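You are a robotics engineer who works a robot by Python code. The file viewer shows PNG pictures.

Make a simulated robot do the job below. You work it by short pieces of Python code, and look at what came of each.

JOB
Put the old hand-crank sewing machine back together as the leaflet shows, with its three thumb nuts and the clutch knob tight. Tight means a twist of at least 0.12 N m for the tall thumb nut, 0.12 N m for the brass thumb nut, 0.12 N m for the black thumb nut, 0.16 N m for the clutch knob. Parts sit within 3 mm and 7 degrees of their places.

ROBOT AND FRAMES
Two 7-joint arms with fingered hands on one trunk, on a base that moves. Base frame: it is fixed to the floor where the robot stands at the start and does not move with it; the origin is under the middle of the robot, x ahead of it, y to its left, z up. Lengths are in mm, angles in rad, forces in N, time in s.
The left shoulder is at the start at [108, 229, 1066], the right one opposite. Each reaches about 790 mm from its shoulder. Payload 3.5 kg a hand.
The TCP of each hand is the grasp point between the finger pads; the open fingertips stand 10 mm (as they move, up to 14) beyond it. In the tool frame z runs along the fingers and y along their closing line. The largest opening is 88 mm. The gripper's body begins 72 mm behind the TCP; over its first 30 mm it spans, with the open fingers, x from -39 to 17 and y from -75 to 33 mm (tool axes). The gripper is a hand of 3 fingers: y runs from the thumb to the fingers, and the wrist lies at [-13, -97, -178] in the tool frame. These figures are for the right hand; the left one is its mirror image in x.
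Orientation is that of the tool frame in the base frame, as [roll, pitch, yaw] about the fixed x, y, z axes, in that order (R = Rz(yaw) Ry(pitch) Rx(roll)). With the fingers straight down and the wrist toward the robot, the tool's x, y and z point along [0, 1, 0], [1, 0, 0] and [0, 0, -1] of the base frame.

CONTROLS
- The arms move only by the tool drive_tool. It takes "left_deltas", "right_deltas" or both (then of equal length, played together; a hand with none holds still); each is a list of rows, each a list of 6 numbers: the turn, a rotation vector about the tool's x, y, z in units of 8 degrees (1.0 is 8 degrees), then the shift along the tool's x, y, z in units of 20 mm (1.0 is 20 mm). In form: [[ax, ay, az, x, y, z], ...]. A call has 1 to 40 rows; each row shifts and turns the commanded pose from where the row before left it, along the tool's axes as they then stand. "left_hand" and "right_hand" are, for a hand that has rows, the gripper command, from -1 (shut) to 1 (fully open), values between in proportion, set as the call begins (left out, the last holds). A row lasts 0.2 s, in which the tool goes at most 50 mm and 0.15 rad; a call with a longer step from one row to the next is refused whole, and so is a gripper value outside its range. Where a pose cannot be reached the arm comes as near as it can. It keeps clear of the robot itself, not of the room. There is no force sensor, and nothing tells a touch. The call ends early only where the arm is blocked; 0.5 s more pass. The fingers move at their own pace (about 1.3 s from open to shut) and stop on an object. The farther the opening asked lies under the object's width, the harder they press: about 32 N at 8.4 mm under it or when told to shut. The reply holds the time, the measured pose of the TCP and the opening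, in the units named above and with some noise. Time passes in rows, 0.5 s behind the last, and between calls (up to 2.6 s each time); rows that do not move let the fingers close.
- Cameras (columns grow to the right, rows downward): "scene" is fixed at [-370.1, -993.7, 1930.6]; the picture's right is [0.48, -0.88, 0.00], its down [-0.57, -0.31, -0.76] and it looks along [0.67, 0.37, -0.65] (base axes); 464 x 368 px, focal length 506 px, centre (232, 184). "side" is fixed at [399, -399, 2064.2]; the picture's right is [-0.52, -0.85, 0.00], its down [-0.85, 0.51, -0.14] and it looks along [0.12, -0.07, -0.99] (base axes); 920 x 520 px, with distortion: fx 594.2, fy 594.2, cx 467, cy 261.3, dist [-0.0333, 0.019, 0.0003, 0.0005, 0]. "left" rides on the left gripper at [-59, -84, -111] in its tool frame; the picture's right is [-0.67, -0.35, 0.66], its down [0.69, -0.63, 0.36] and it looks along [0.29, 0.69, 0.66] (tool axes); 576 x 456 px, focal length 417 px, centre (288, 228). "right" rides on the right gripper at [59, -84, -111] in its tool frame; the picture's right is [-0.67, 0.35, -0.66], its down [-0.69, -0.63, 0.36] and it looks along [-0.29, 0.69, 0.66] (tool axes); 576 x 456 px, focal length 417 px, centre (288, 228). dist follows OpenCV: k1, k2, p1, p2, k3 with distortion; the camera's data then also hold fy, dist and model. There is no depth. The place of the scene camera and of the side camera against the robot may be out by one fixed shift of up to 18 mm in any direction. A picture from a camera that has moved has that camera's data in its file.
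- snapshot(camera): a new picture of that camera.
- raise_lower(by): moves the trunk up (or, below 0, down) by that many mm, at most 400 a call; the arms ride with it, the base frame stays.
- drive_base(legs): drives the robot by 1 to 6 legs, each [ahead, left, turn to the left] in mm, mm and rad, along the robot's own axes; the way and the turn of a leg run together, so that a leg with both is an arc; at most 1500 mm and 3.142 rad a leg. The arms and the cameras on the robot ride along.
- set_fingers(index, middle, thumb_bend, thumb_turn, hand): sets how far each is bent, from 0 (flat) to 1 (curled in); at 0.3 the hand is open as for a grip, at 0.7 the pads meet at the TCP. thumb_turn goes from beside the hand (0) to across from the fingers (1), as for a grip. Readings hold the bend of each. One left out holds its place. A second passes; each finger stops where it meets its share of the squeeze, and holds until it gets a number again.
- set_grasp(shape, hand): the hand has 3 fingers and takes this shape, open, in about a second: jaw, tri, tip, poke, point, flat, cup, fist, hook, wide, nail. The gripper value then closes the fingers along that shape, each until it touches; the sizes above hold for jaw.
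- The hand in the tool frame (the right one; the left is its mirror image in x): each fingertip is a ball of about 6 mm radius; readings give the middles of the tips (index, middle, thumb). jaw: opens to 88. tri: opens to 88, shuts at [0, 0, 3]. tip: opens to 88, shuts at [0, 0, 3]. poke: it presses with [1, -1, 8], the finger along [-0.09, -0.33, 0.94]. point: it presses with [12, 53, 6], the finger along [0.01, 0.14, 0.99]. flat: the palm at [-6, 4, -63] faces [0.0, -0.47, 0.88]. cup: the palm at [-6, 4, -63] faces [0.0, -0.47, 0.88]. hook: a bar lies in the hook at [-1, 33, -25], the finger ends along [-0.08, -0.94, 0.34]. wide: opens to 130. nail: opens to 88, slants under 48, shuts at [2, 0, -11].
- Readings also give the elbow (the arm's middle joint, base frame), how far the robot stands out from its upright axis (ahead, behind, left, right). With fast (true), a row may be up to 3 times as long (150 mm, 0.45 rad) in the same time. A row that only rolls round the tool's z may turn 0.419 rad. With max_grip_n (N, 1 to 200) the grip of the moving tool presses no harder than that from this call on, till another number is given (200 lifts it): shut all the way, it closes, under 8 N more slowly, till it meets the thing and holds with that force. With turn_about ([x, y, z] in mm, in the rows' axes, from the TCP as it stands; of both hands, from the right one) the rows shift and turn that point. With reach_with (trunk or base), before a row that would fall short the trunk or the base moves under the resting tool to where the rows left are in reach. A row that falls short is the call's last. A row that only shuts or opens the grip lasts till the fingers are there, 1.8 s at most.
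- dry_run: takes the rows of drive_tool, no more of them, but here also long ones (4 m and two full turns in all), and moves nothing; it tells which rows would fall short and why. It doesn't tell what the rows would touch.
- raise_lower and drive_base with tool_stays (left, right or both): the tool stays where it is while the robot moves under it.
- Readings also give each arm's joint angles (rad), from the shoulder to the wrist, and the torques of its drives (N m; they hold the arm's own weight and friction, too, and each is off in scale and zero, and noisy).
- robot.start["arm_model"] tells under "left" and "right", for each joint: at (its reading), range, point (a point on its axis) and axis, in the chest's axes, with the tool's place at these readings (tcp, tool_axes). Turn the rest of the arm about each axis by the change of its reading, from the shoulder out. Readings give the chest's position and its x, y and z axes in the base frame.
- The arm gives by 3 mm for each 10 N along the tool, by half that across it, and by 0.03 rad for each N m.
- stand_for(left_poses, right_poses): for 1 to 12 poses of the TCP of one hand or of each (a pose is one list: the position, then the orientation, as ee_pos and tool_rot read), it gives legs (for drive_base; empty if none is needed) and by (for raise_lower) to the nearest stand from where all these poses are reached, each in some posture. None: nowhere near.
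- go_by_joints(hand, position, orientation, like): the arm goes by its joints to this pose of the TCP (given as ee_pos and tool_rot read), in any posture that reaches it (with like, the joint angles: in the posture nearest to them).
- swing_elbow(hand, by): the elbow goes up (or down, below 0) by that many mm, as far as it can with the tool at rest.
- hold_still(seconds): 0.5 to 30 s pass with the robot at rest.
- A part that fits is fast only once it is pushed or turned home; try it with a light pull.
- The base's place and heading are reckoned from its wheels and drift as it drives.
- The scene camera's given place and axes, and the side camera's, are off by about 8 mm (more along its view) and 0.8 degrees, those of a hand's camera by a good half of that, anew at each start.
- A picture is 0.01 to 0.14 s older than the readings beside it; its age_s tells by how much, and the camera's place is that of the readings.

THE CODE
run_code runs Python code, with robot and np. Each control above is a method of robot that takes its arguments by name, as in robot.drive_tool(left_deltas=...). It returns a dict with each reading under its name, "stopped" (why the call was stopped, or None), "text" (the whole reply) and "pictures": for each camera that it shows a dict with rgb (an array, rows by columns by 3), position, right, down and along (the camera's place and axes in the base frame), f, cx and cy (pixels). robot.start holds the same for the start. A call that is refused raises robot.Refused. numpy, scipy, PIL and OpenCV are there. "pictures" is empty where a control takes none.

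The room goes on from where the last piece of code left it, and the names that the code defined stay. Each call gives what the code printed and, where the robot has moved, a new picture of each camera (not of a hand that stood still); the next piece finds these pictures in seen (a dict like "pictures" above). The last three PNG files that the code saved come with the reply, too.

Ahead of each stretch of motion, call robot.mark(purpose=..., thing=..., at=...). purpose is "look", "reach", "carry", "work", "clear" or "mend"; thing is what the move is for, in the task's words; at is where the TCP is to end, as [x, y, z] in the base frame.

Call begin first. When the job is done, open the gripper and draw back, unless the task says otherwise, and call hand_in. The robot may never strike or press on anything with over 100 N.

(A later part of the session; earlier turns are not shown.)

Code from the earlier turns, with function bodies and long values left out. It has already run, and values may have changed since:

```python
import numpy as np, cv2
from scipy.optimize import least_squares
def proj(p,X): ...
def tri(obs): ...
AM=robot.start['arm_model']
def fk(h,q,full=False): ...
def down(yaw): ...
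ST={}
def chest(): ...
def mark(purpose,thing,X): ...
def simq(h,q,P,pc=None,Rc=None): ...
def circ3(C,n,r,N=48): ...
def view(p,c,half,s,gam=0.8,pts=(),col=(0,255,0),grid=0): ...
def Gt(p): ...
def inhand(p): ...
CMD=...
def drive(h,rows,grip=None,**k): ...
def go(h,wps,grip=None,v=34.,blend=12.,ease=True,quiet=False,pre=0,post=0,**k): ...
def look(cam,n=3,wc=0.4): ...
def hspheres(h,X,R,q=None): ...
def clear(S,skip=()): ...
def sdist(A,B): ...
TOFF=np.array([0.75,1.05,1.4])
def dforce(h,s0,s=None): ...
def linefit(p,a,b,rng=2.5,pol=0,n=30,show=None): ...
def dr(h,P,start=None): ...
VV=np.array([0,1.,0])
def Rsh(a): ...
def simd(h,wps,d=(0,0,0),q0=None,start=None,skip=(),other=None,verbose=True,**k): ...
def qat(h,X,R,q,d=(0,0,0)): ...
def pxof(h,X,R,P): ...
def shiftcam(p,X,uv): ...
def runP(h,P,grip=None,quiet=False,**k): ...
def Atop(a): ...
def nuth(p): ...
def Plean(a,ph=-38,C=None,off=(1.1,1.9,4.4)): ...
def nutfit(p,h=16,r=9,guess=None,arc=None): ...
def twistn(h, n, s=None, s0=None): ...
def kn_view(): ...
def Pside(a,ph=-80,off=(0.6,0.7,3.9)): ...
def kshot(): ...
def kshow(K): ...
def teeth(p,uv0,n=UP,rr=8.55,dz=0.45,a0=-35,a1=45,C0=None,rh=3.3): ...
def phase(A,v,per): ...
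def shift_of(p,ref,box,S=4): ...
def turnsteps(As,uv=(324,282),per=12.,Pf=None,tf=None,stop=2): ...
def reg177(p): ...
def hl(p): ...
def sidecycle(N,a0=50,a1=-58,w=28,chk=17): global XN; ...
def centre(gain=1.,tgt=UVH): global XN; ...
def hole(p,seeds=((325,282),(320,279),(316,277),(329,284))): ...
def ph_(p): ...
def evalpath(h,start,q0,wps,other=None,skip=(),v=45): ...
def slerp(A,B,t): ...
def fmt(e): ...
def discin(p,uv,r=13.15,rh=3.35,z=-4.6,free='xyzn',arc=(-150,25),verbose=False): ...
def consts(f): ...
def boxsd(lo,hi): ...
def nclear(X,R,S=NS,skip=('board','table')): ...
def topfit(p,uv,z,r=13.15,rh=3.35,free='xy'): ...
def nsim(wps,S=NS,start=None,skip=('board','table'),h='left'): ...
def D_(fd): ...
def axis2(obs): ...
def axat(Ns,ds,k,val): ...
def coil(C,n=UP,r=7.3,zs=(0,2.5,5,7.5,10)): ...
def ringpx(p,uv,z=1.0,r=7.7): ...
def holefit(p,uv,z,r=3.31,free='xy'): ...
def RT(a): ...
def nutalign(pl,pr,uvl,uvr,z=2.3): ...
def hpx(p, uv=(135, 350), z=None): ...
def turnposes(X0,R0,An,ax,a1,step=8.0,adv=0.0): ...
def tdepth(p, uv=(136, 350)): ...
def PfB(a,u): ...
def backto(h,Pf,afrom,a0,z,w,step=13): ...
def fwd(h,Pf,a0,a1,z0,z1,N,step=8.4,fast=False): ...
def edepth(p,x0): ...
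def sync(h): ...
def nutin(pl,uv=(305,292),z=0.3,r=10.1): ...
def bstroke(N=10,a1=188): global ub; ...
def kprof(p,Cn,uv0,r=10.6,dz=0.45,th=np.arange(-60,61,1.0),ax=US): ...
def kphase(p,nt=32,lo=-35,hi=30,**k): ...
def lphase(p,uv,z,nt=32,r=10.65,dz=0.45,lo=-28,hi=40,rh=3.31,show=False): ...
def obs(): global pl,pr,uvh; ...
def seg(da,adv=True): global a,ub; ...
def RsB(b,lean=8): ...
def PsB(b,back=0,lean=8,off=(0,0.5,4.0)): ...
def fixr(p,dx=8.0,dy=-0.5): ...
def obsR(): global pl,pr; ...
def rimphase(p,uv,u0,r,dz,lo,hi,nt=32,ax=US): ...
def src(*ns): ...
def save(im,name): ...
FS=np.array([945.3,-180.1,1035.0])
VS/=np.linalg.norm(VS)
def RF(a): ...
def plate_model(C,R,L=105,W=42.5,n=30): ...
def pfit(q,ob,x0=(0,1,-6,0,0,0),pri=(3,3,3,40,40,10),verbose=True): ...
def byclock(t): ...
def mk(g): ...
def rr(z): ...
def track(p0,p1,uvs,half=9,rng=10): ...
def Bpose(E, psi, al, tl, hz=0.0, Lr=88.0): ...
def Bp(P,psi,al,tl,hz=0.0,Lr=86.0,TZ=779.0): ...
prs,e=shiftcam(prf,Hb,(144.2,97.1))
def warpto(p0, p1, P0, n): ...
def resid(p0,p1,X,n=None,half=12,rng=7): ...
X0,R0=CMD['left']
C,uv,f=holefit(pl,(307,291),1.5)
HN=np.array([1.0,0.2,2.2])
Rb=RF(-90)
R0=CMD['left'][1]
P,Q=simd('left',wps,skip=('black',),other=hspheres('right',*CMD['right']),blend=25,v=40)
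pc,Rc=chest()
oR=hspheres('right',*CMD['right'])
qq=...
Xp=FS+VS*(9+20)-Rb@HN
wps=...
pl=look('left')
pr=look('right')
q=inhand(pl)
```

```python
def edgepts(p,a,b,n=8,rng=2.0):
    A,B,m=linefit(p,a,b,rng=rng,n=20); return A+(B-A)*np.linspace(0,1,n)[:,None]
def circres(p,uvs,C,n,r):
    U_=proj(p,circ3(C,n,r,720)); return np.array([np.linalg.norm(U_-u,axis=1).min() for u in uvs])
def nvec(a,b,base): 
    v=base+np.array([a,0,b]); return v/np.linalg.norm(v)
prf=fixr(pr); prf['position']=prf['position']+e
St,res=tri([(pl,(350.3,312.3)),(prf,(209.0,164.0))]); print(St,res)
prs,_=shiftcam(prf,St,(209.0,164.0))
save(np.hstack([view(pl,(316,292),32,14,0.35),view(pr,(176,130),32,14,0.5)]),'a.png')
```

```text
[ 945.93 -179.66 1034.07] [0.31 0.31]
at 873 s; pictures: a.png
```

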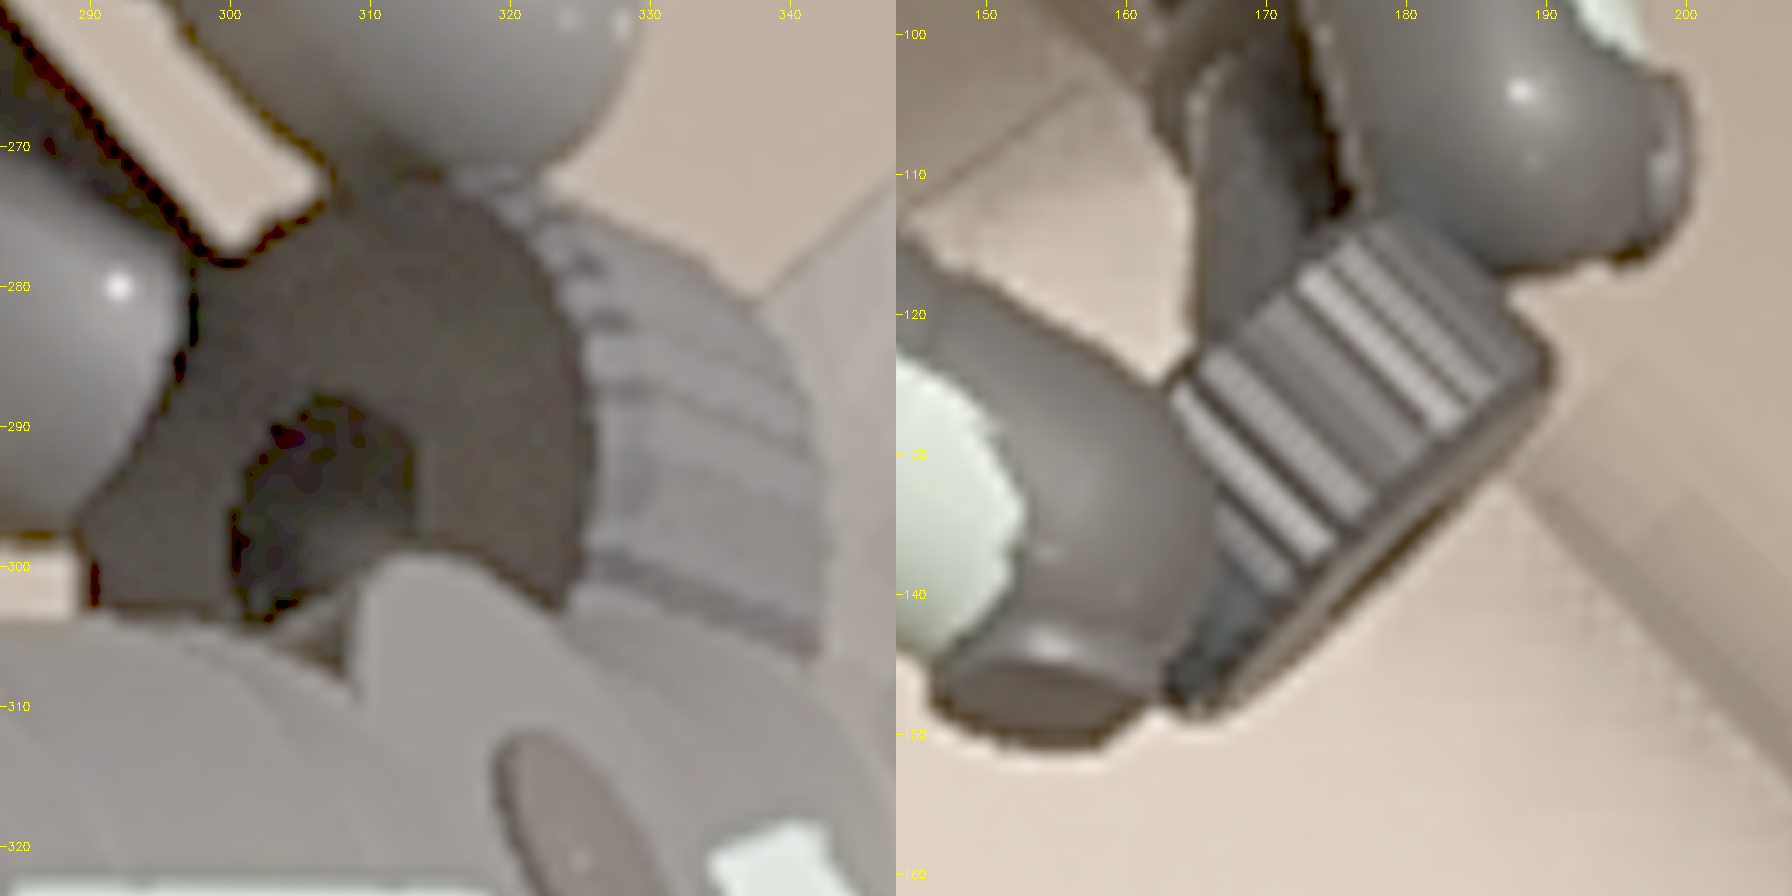

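```python
Xt,Rt_=Gt(pl)
def rrn(z):
    C=z[:3]; n=nvec(z[3],z[4],-VS); H,r1,r2=z[5:8]
    o=[(proj(pl,C).ravel()-[306.8,296.0])*2,circres(pl,np.array([(320,275.3),(324,282),(326,291),(325.3,299)]),C,n,r1),
       circres(pl,np.array([(333,278.5),(339.5,284.5),(342.5,295),(342.3,304)]),C+n*(H-1),n,r2),circres(pl,np.array([(289,299),(303,276.5)]),C+n*1,n,r2)*0.5,
       (proj(prs,C+n*H).ravel()-[178.4,136.6])*2,circres(prs,np.array([(186.5,132.3),(180,138.5),(170,146.5)]),C+n*H,n,r1),
       circres(prs,np.array([(166,122.3),(171,118),(176,114)]),C+n*0.5,n,r2-0.3),circres(prs,np.array([(190.3,122.7),(163,147.5)]),C+n*(H-1),n,r2),[(H-9)/1,(r1-8.6)/0.5,(r2-9.9)/0.4]]
    return np.concatenate(o)
f=least_squares(rrn,np.r_[Xt+Rt_@HN,0,0,9,8.6,9.9],diff_step=1e-5,x_scale=[1,1,1,.05,.05,1,1,1]); z=f.x; print(z.round(3),np.abs(f.fun).round(1))
n=nvec(z[3],z[4],-VS); Cb=z[:3]+n*z[5]; print('tool',Rt_.T@(z[:3]-Xt),'back',Cb,'stud',St,'n',n.round(3),'d',St+VS*(Cb-St)[1]-Cb)
pts=[circ3(z[:3],n,z[6]),circ3(z[:3]+n,n,z[7]),circ3(Cb-n,n,z[7]),circ3(Cb,n,z[6])]
save(np.hstack([view(pl,(316,292),32,14,0.35,pts=pts),view(prs,(176,130),32,14,0.5,pts=pts)]),'a.png')
```

```text
[ 943.93 -149.22 1035.19    0.03   -0.07    9.64    8.23    9.66] [0.4 0.1 1.  0.4 0.7 0.6 0.8 0.5 0.6 0.7 1.3 1.4 0.9 0.3 1.4 1.6 1.  0.5 0.4 0.1 0.7 0.8 0.6 0.7 0.6]
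tool [ 1.15 -0.59  0.33] back [ 944.11 -158.83 1034.48] stud [ 945.93 -179.66 1034.07] n [ 0.02 -1.   -0.07] d [ 2.01 -0.   -0.41]
at 873 s; pictures: a.png
```

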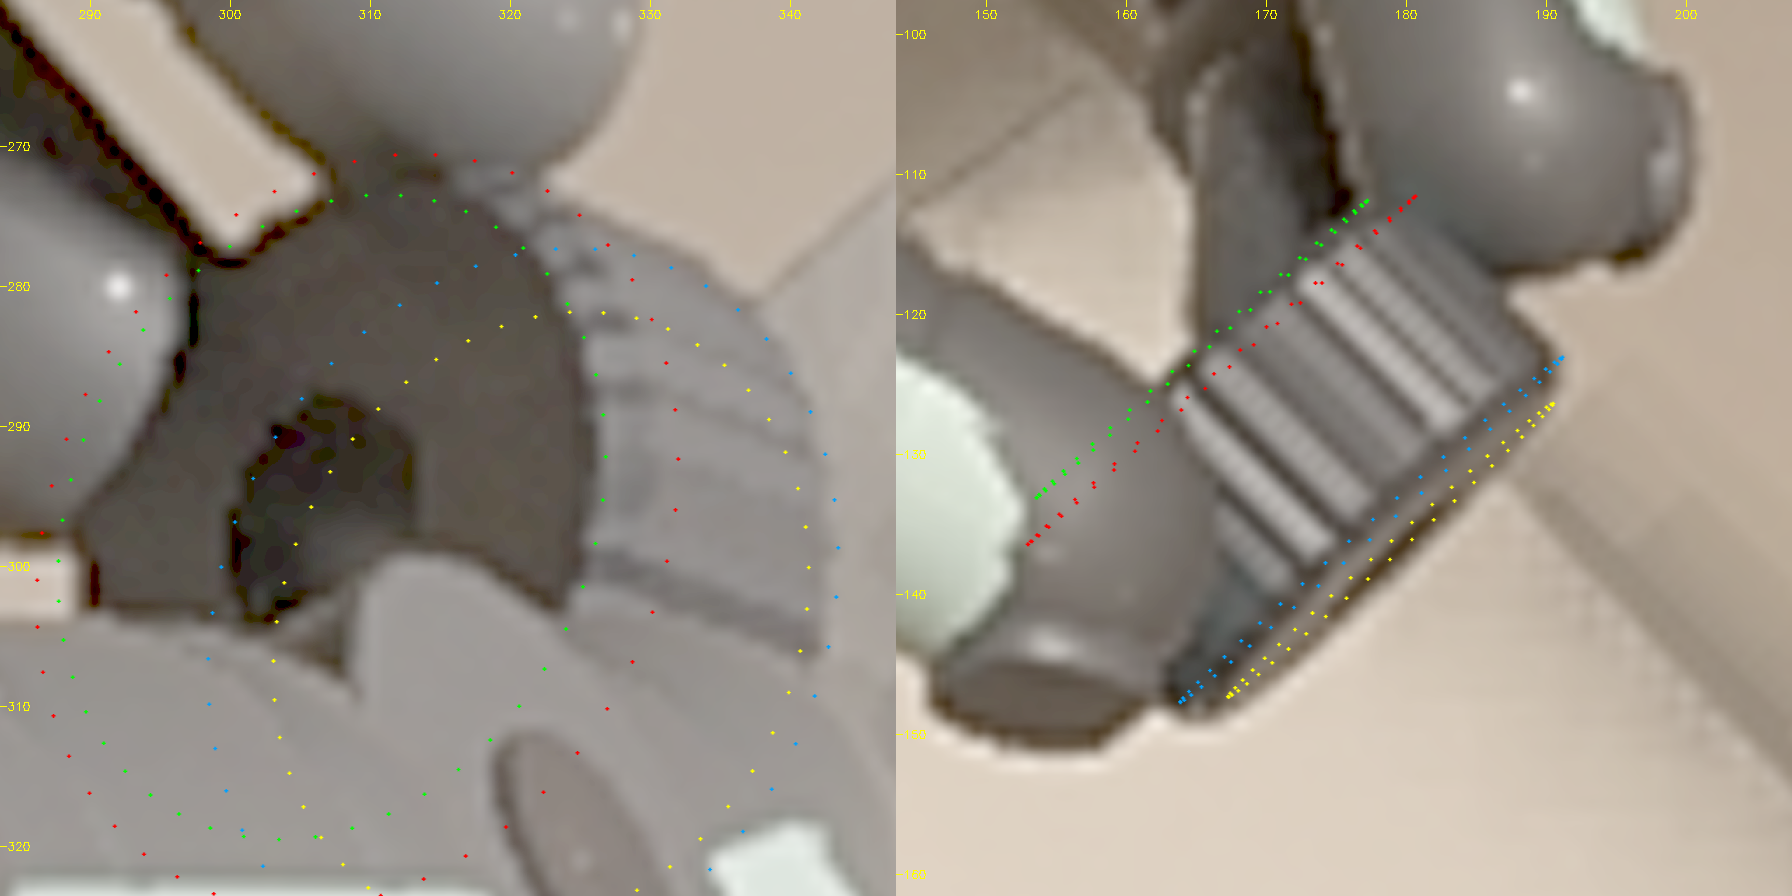

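```python
f=least_squares(lambda z:np.r_[rrn(z),z[3]/0.01,(z[4]-0.01)/0.01],np.r_[Xt+Rt_@HN,0,0,9,8.6,9.9],x_scale=[1,1,1,.05,.05,1,1,1],loss='soft_l1'); z=f.x; print(z.round(3),np.abs(f.fun).round(1))
n=nvec(z[3],z[4],-VS); Cb=z[:3]+n*z[5]; dvec=St+VS*2.5-Cb; print('tool',Rt_.T@(z[:3]-Xt),'back',Cb,'stud',St,'d',dvec)
HN=Rt_.T@(z[:3]-Xt); HH=z[5]; PLref,PRref=pl,pr
X0,R0=CMD['left']; print(Gt(pl)[0]-X0)
Xn=X0+dvec+0.3*(Gt(pl)[0]-X0)
go('left',[(Xn,R0)],v=6); print(ST['left_fingertips'])
pl=look('left'); pr=look('right'); q=inhand(pl)
print(track(PLref,pl,{'nut':(326,290),'hole':(306.8,293)},7,4),track(PRref,pr,{'stud':(218,173),'hl':(237,197)},6,4))
Xt,Rt_=Gt(pl); print('nut back',Xt+Rt_@(HN+[0,0,HH]),'stud',St,resid(PLref,pl,(953,-217,1060)),resid(PLref,pl,(966.8,-189,1052),VV,half=8))
save(np.hstack([view(pl,(330,295),45,10,0.45),view(pr,(203,158),32,14,0.5)]),'a.png')
```

```text
[ 944.23 -149.84 1034.82   -0.01    0.01    9.04    8.58    9.7 ] [0.2 0.9 0.6 0.3 0.3 0.2 0.2 0.1 0.3 0.1 0.4 1.  1.7 0.2 1.2 1.  0.3 0.2 0.1 0.1 0.1 1.4 0.  0.  0.5 1.  0.1]
tool [ 1.52 -0.29  0.96] back [ 944.05 -158.88 1034.9 ] stud [ 945.93 -179.66 1034.07] d [  1.9  -18.28  -0.83]
[-0.85  0.01  0.35]
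left t 875.0 cmd [ 947.  -167.2 1035.3] rd [-2.1 -0.2  0.2] G [-1.  -1.4 -1.4] rot [-0.  0.  0.] w 13.5 F [ 1.4 -2.2 -0.4] t567 [-0.11 -0.07  0.03]
     elb [ 776.  287. 1067.] q [ 1.18  0.83 -1.28  1.99  2.42  0.58  0.09]
[[-6.6, 11.6, 3.4], [7.3, 12.8, 3.4], [-0.1, -12.7, 1.7]]
{'nut': (np.float64(325.6), np.float64(290.2), 0.99), 'hole': (np.float64(306.6), np.float64(293.4), 0.95)} {'stud': (np.float64(218.0), np.float64(173.0), 0.96), 'hl': (np.float64(237.0), np.float64(197.0), 1.0)}
nut back [ 945.72 -177.66 1033.41] stud [ 945.93 -179.66 1034.07] (array([0.56, 2.21]), 0.99, array([415.24, 272.19])) (array([1.6 , 3.18]), 0.98, array([349.8 , 240.92]))
Traceback (most recent call last):
  File "code481", line 10, in <module>
    save(np.hstack([view(pl,(330,295),45,10,0.45),view(pr,(203,158),32,14,0.5)]),'a.png')
         ~~~~~~~~~^^^^^^^^^^^^^^^^^^^^^^^^^^^^^^^^^^^^^^^^^^^^^^^^^^^^^^^^^^^^^^
ValueError: all the input array dimensions except for the concatenation axis must match exactly, but along dimension 0, the array at index 0 has size 900 and the array at index 1 has size 896
at 875 s; pictures: scene, left, side
```

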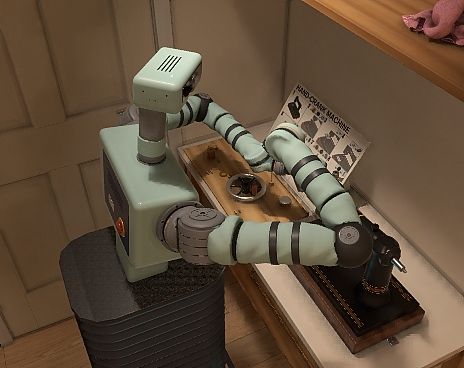

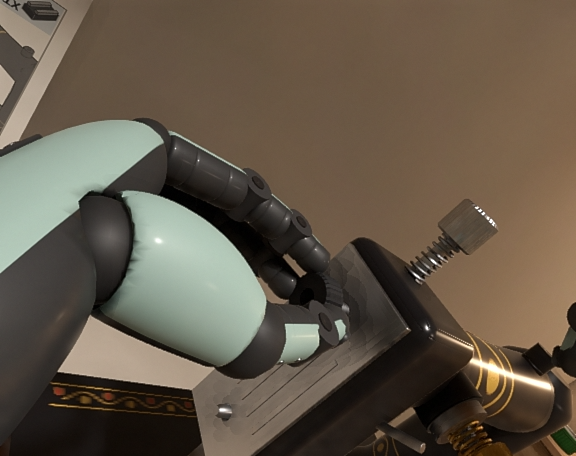

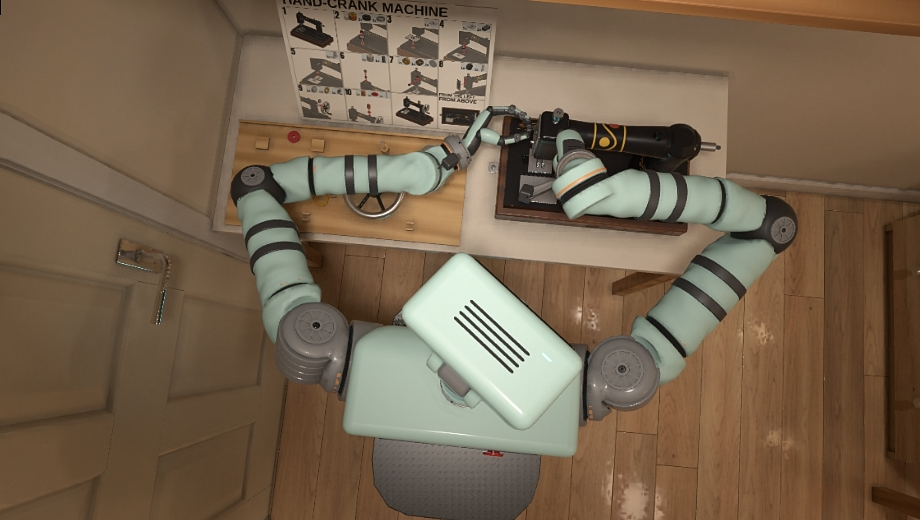

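```python
def hst(ims):
    h=max(i.shape[0] for i in ims); return np.hstack([np.pad(i,((0,h-i.shape[0]),(0,0),(0,0))) for i in ims])
FEAT=[((953,-217,1060),None,12),((966.8,-189,1052),VV,8),((945,-185,965),VV,9),((923.5,-189,1052),VV,8)]
Nref=Cb.copy(); PRS=prs; NUTREF=(177,130)
def nutoff(pl,pr,guess=None):
    Xt,Rt_=Gt(pl); Xr,Rr_=Gt(PLref); Np=Xt+Rt_@(Rr_.T@(Nref-Xr))
    obs=[]
    for X,n,h in FEAT:
        d,m,c=resid(PLref,pl,X,n,half=h,rng=6)
        if m>0.85: obs.append((np.array(X,float),c+d))
    sh=np.array(track(PRref,pr,{'hl':(237,197)},6,4)['hl'][:2])-[237,197]
    c0=proj(PRS,Nref-4*-VS*-1*-1).ravel() if False else proj(PRS,Nref+4*VS).ravel(); c1=proj(PRS,Np+4*VS).ravel()+sh
    g0=PRref['rgb'].astype(np.float32).mean(2); M=np.float32([[1,0,c1[0]-c0[0]],[0,1,c1[1]-c0[1]]]); w=cv2.warpAffine(PRref['rgb'],M,g0.shape[::-1],flags=cv2.INTER_CUBIC)
    t=track({'rgb':w},pr,{'n':c1+[-2,-1]},9,5)['n']; cobs=np.array(t[:2])+[2,1]-sh
    def r_(d):
        p=dict(pl); p['position']=pl['position']+d
        return np.r_[np.concatenate([proj(p,X).ravel()-uv for X,uv in obs])*0.7,(proj(PRS,Np+d+4*VS).ravel()-cobs)*1.5]
    f=least_squares(r_,np.zeros(3)); print('n',len(obs),'corr',t[2],'delta',f.x.round(2),'res',f.fun.round(1),'nut back - stud',(Np+f.x-St).round(2)); return Np+f.x-St
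o=nutoff(pl,pr)
save(hst([view(pl,(330,295),45,10,0.45),view(pr,(203,158),32,14,0.5)]),'a.png')
```

```text
n 4 corr 0.68 delta [0.31 1.41 0.56] res [ 0.2  0.1 -0.2 -0.4  0.3 -0.4 -0.1 -0.1  0.4 -0.4] nut back - stud [ 0.    3.42 -0.04]
at 875 s; pictures: a.png
```

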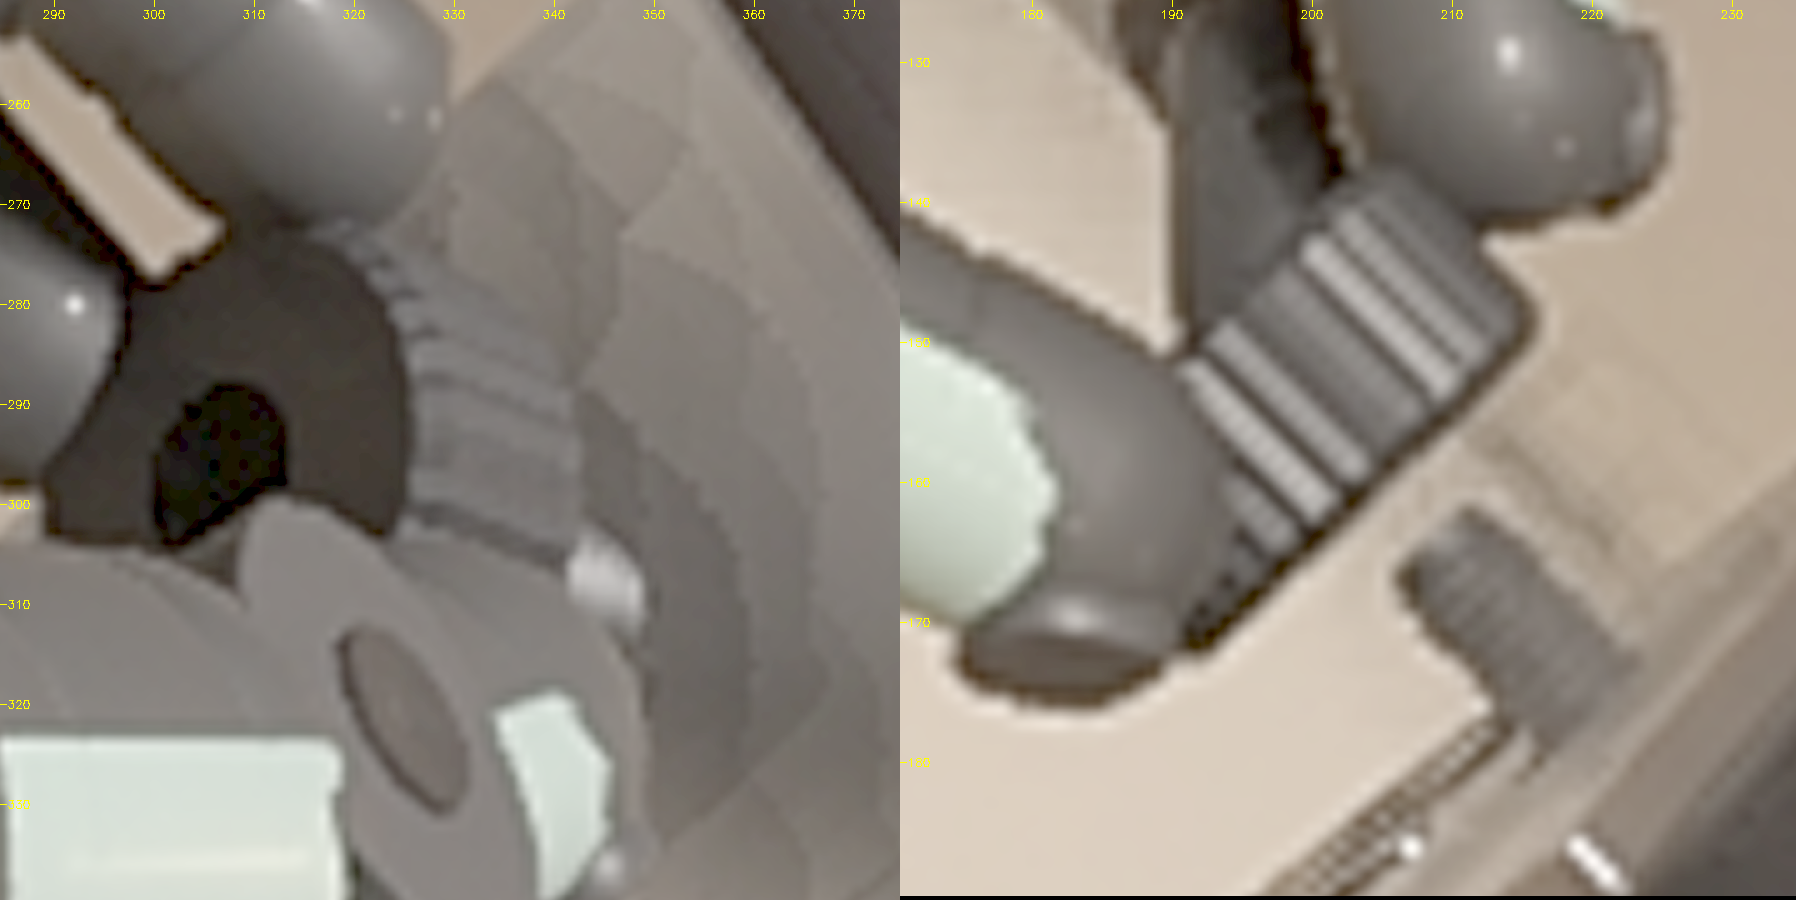

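```python
X0,R0=CMD['left']; s0=ST.copy(); c_=np.array([0.25,0,0.3])
runP('left',[(X0+c_-VS*d_,R0) for d_ in (1.5,3.0,4.4,5.8,7.0)]); print(dforce('left',s0),ST['left_fingertips'])
pl=look('left'); pr=look('right'); o=nutoff(pl,pr)
print(track(PLref,pl,{'nut':(326,290),'hole':(306.8,293)},7,6))
save(hst([view(pl,(330,295),45,10,0.45),view(pr,(208,163),32,14,0.5)]),'a.png')
```

```text
left t 876.4 cmd [ 947.2 -174.2 1035.6] rd [-0.9  0.2  0.3] G [-0.4 -1.3 -0.1] rot [-0.1 -0.  -0. ] w 13.5 F [-0.8 -1.5  0.9] t567 [ 0.08  0.16 -0.02]
     q [ 1.2   0.81 -1.29  1.98  2.43  0.59  0.09]
[-2.3  1.1  1.3] [[-6.6, 11.6, 3.4], [7.6, 11.8, 3.5], [-0.4, -14.0, 1.5]]
n 4 corr 0.74 delta [ 0.76 -0.75 -0.42] res [ 0.8 -0.9 -0.8 -1.9 -0.6 -0.4  0.3 -1.   1.2 -2.6] nut back - stud [ 1.18 -5.58 -0.29]
{'nut': (np.float64(327.8), np.float64(292.4), 0.95), 'hole': (np.float64(308.2), np.float64(295.2), 0.89)}
at 876 s; pictures: scene, left, side, a.png
```

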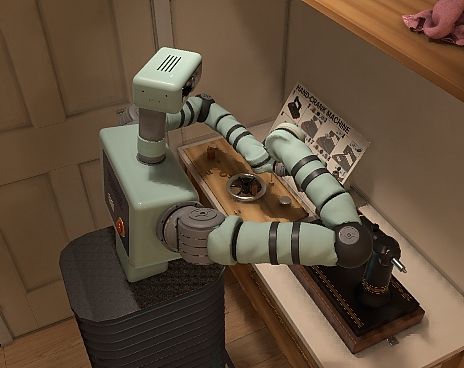

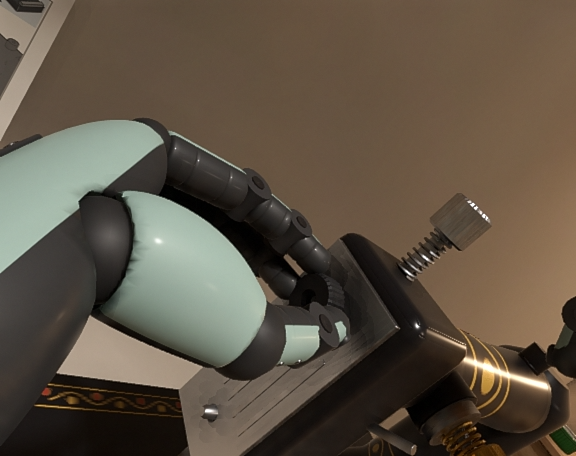

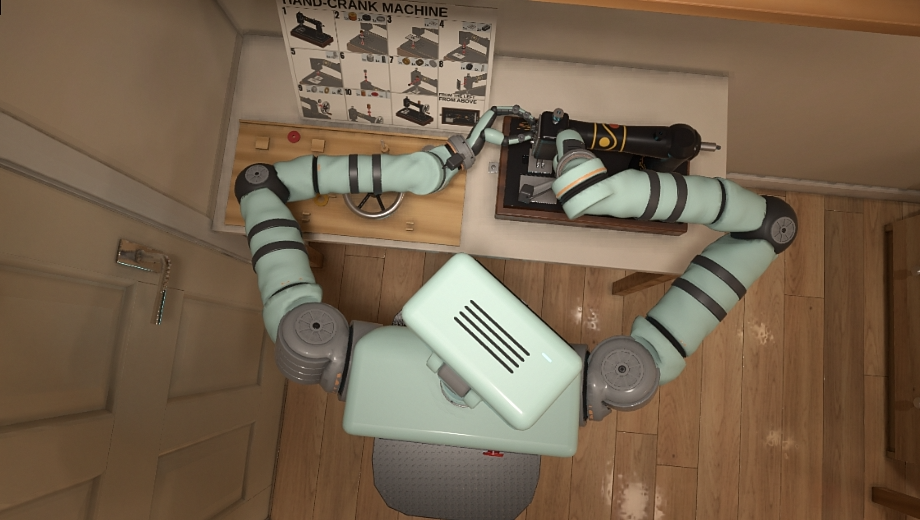

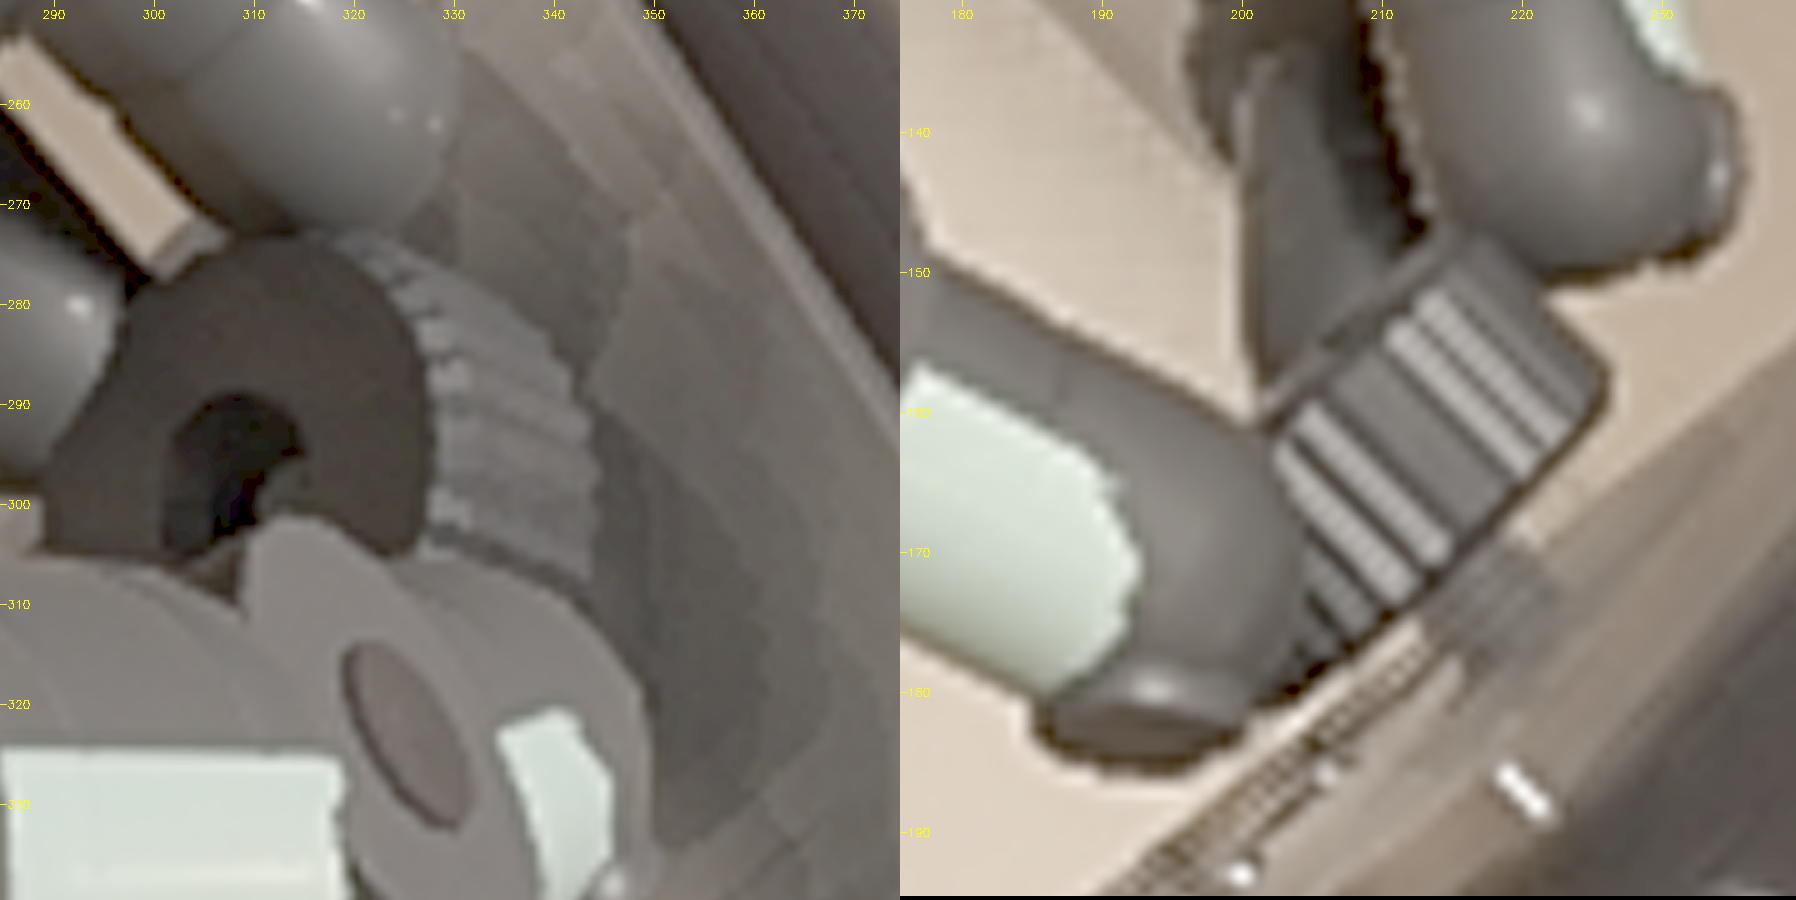

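```python
X0,R0=CMD['left']; OFK=np.array([1.4,-0.3,0]); AXK=X0+R0@OFK+[-0.8,0,0]; vk=AXK[1]; AXK=AXK+VS*(-174-vk); print(AXK,vk)
def PfK(a,v):
    R=RF(a); return (AXK+VS*(v+174)-R@OFK,R)
A=np.arange(-80,301,10.)
P=[PfK(a,vk) for a in A]
o=simq('left',np.array(ST['left_joint angles']),P,*chest()); Q=np.array([a for a,e_ in o]); pc,Rc=chest(); oR=hspheres('right',*CMD['right'])
for a,(X,R),qq,(_,e_) in list(zip(A,P,Q,o))[2::3]:
    S=hspheres('left',X,R,qq); el=Rc@fk('left',qq,True)[2][3]+pc; w=S[12,:3]; S=np.r_[S,[np.r_[w+(el-w)*t,45] for t in(0.2,0.4,0.6,0.8,1)]]
    print(a,qq.round(2),round(e_,1),el.round(),clear(S,('head','topnut','fpin','fplate','arm')),round(sdist(S,oR)))
print(np.abs(np.diff(Q,axis=0)).max(1).round(2))
print(dr('left',P)['text'][:250])
```

```text
[ 946.11 -174.   1034.17] -174.17395256874124
-60.0 [ 0.88  0.62 -0.98  1.79  1.49  0.34  0.39] 0.1 [739. 260. 973.] (74.3, 'brass', 1) 72
-30.0 [ 1.01  0.61 -1.15  1.56  0.7   0.8   0.57] 0.1 [764. 246. 998.] (56.1, 'crank', 15) 74
0.0 [ 1.1   0.54 -1.18  1.3   0.23  1.21  0.37] 0.0 [ 782.  218. 1011.] (65.6, 'crank', 15) 68
30.0 [ 1.2   0.47 -1.18  1.06 -0.17  1.57  0.04] 0.0 [ 799.  188. 1030.] (46.5, 'leaflet', 12) 65
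60.0 [ 1.31  0.44 -1.19  0.93 -0.51  1.79 -0.35] 0.0 [ 812.  171. 1058.] (35.5, 'leaflet', 12) 65
90.0 [ 1.39  0.5  -1.2   0.98 -0.74  1.76 -0.67] 0.0 [ 821.  178. 1087.] (50.5, 'leaflet', 12) 69
120.0 [ 1.44  0.6  -1.2   1.19 -0.9   1.52 -0.84] 0.0 [ 821.  204. 1112.] (59.1, 'leaflet', 13) 74
150.0 [ 1.46  0.72 -1.2   1.45 -1.08  1.18 -0.89] 0.0 [ 815.  234. 1130.] (72.4, 'nbar', 0) 76
180.0 [ 1.49  0.82 -1.26  1.71 -1.35  0.8  -0.82] 0.0 [ 807.  260. 1146.] (71.4, 'nbar', 0) 71
210.0 [ 1.54  0.89 -1.41  1.91 -2.03  0.45 -0.38] 0.0 [ 801.  273. 1164.] (74.1, 'pbar', 0) 66
240.0 [ 1.18  0.8  -1.11  1.99 -2.83  0.61 -0.44] 0.1 [ 781.  281. 1066.] (74.7, 'brass', 1) 65
270.0 [ 0.69  0.44 -0.65  1.94 -2.81  0.52 -1.44] 0.1 [702. 229. 922.] (74.0, 'brass', 1) 67
300.0 [ 0.68  0.44 -0.71  1.78 -2.83 -0.04 -1.58] 0.0 [699. 229. 920.] (69.1, 'crank', 15) 72
[0.27 0.44 0.38 0.23 0.19 0.17 0.16 0.15 0.14 0.13 0.13 0.13 0.13 0.13 0.12 0.11 0.09 0.07 0.08 0.1  0.11 0.11 0.12 0.12 0.13 0.13 0.14 0.21 0.34 0.37 0.29
 0.22 0.48 0.32 0.19 0.18 0.19 0.19]
every row is in reach
left fingertips at the last pose, as now bent (base frame): [[666.0, -701.0, 1047.0], [672.0, -707.0, 1034.0], [652.0, -690.0, 1028.0]]
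at 876 s; pictures: scene, side
```

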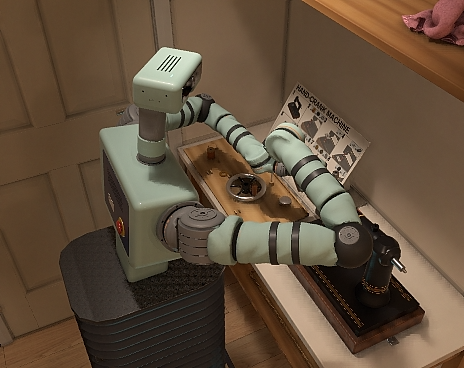

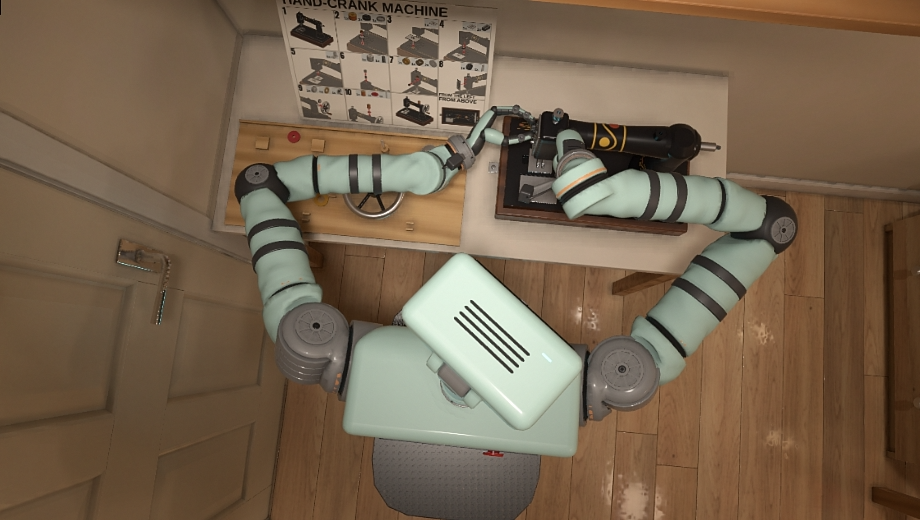

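```python
mark('work','black thumb nut',PfK(0,-178)[0])
vk=-174.5
A=np.r_[-90,np.arange(-84,-44,6.),np.arange(-40,1,8.)]
runP('left',[PfK(a,vk+(a+90)/360*-0.95) for a in A]); vk-=0.24; print(ST['left_fingertips'])
pl=look('left'); pr=look('right')
print(holefit(pl,(308,297),1.0)[:2])
save(hst([view(pl,(330,295),45,10,0.45),view(pr,(208,163),32,14,0.5)]),'a.png')
```

```text
left t 879.6 cmd [ 944.7 -174.7 1034.5] rd [-0.4 -0.3 -0.3] G [-0.6 -0.2 -1.8] rot [ 0.3 -0.   0.1] w 14.4 F [-2.4  0.2 -1.6] t567 [ 0.59  0.01 -0.03]
     q [ 1.1   0.56 -1.2   1.33  0.25  1.2   0.36]
[[-8.2, 10.8, 2.9], [7.0, 11.8, 3.0], [-1.3, -12.6, 1.3]]
(array([ 1.75, -0.57,  1.  ]), array([306.61, 297.5 ]))
at 880 s; pictures: scene, left, side, a.png
```

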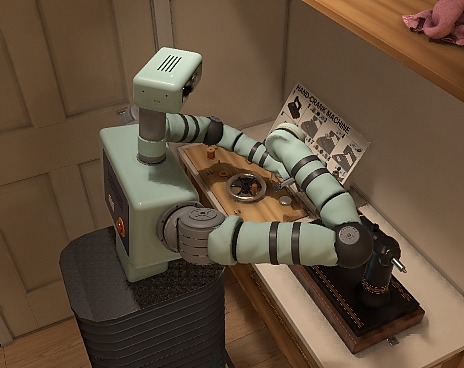

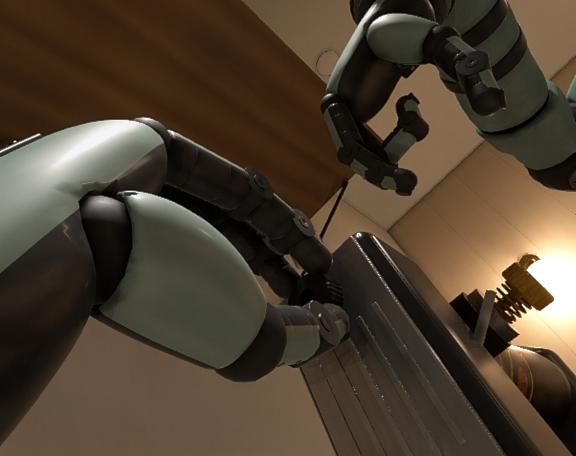

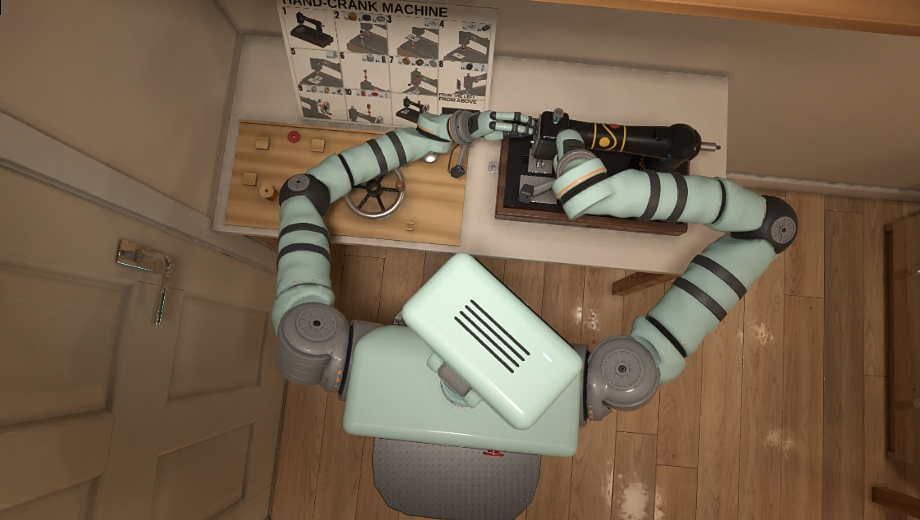

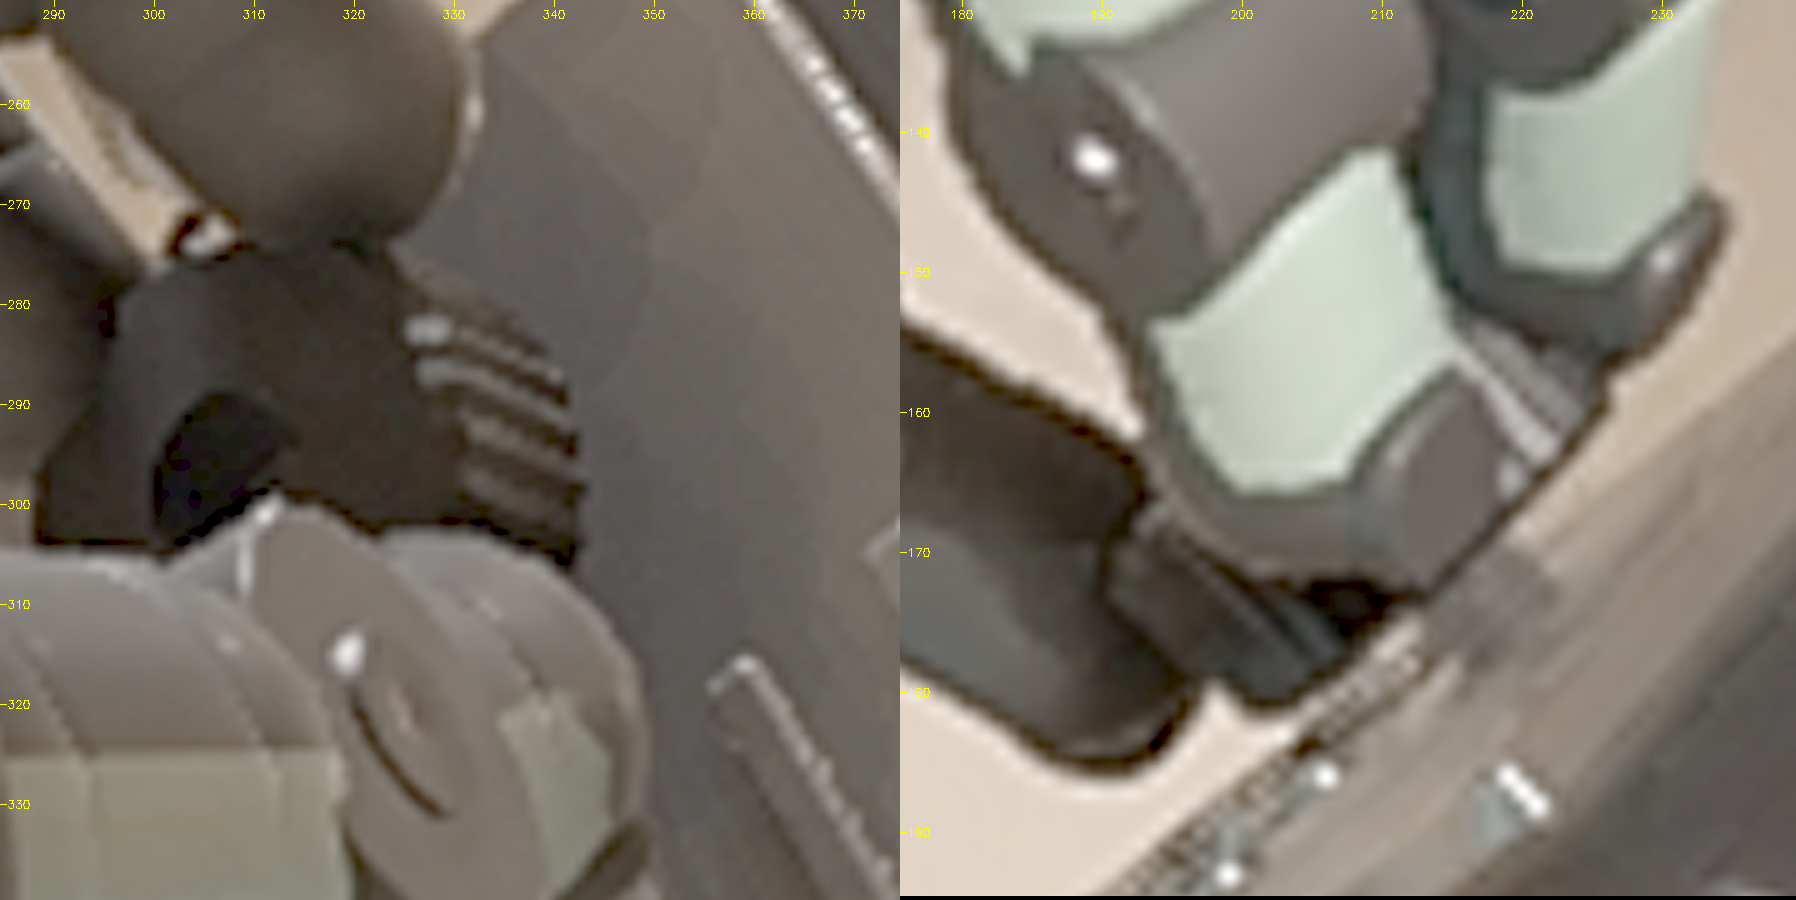

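```python
AXK=AXK+[-0.6,0,0]
PR0=pr
def bedge(p,show=False):
    # where the nut's back face crosses the stud's side, along the stud's axis (px from the stud's tip), corrected for camera jitter
    sh=np.array(track(PRref,p,{'hl':(237,197)},6,4)['hl'][:2])-[237,197]
    g=cv2.GaussianBlur(p['rgb'].astype(np.float32).mean(2),(0,0),0.5); ax=np.array([0.69,0.724]); nn=np.array([0.724,-0.69]); s=np.arange(6,20,0.1); out=[]
    for off in (-11,-9,9,11,13):
        P_=np.array([209,164.])+sh+off*nn+s[:,None]*ax; val=cv2.remap(g,P_[:,0].astype(np.float32)[None],P_[:,1].astype(np.float32)[None],cv2.INTER_CUBIC)[0]
        gr=np.gradient(np.convolve(np.pad(val,4,'edge'),np.ones(9)/9,'valid')); out.append(round(float(s[gr.argmax()]),1))
    return out
print(bedge(pr))
A=np.arange(10,201,10.)
runP('left',[PfK(a,vk-0.2-a/360*0.95) for a in A],fast=True); vk-=0.73; print(ST['left_fingertips'])
pl=look('left'); pr=look('right'); print(bedge(pr),holefit(pl,(308,297),1.0)[:2])
save(hst([view(pl,(330,295),45,10,0.45),view(pr,(208,163),32,14,0.5)]),'a.png')
```

```text
[9.6, 9.4, 9.8, 9.8, 9.5]
left t 884.1 cmd [ 946.9 -175.5 1034.4] rd [-0.  -0.   0.8] G [-1.3  1.7 -0.1] rot [-0.1  0.1  0.1] w 11.3 F [ 1.8 -1.2  1.4] t567 [0.3  0.34 0.01]
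     q [ 1.55  0.89 -1.38  1.88 -1.72  0.52 -0.56]
[[-7.4, 12.8, 3.3], [8.1, 11.5, 4.4], [0.7, -13.1, 3.3]]
[11.0, 13.8, 10.7, 10.8, 10.5] (array([ 0.07, -0.81,  1.  ]), array([310.18, 294.95]))
at 884 s; pictures: scene, left, side, a.png
```

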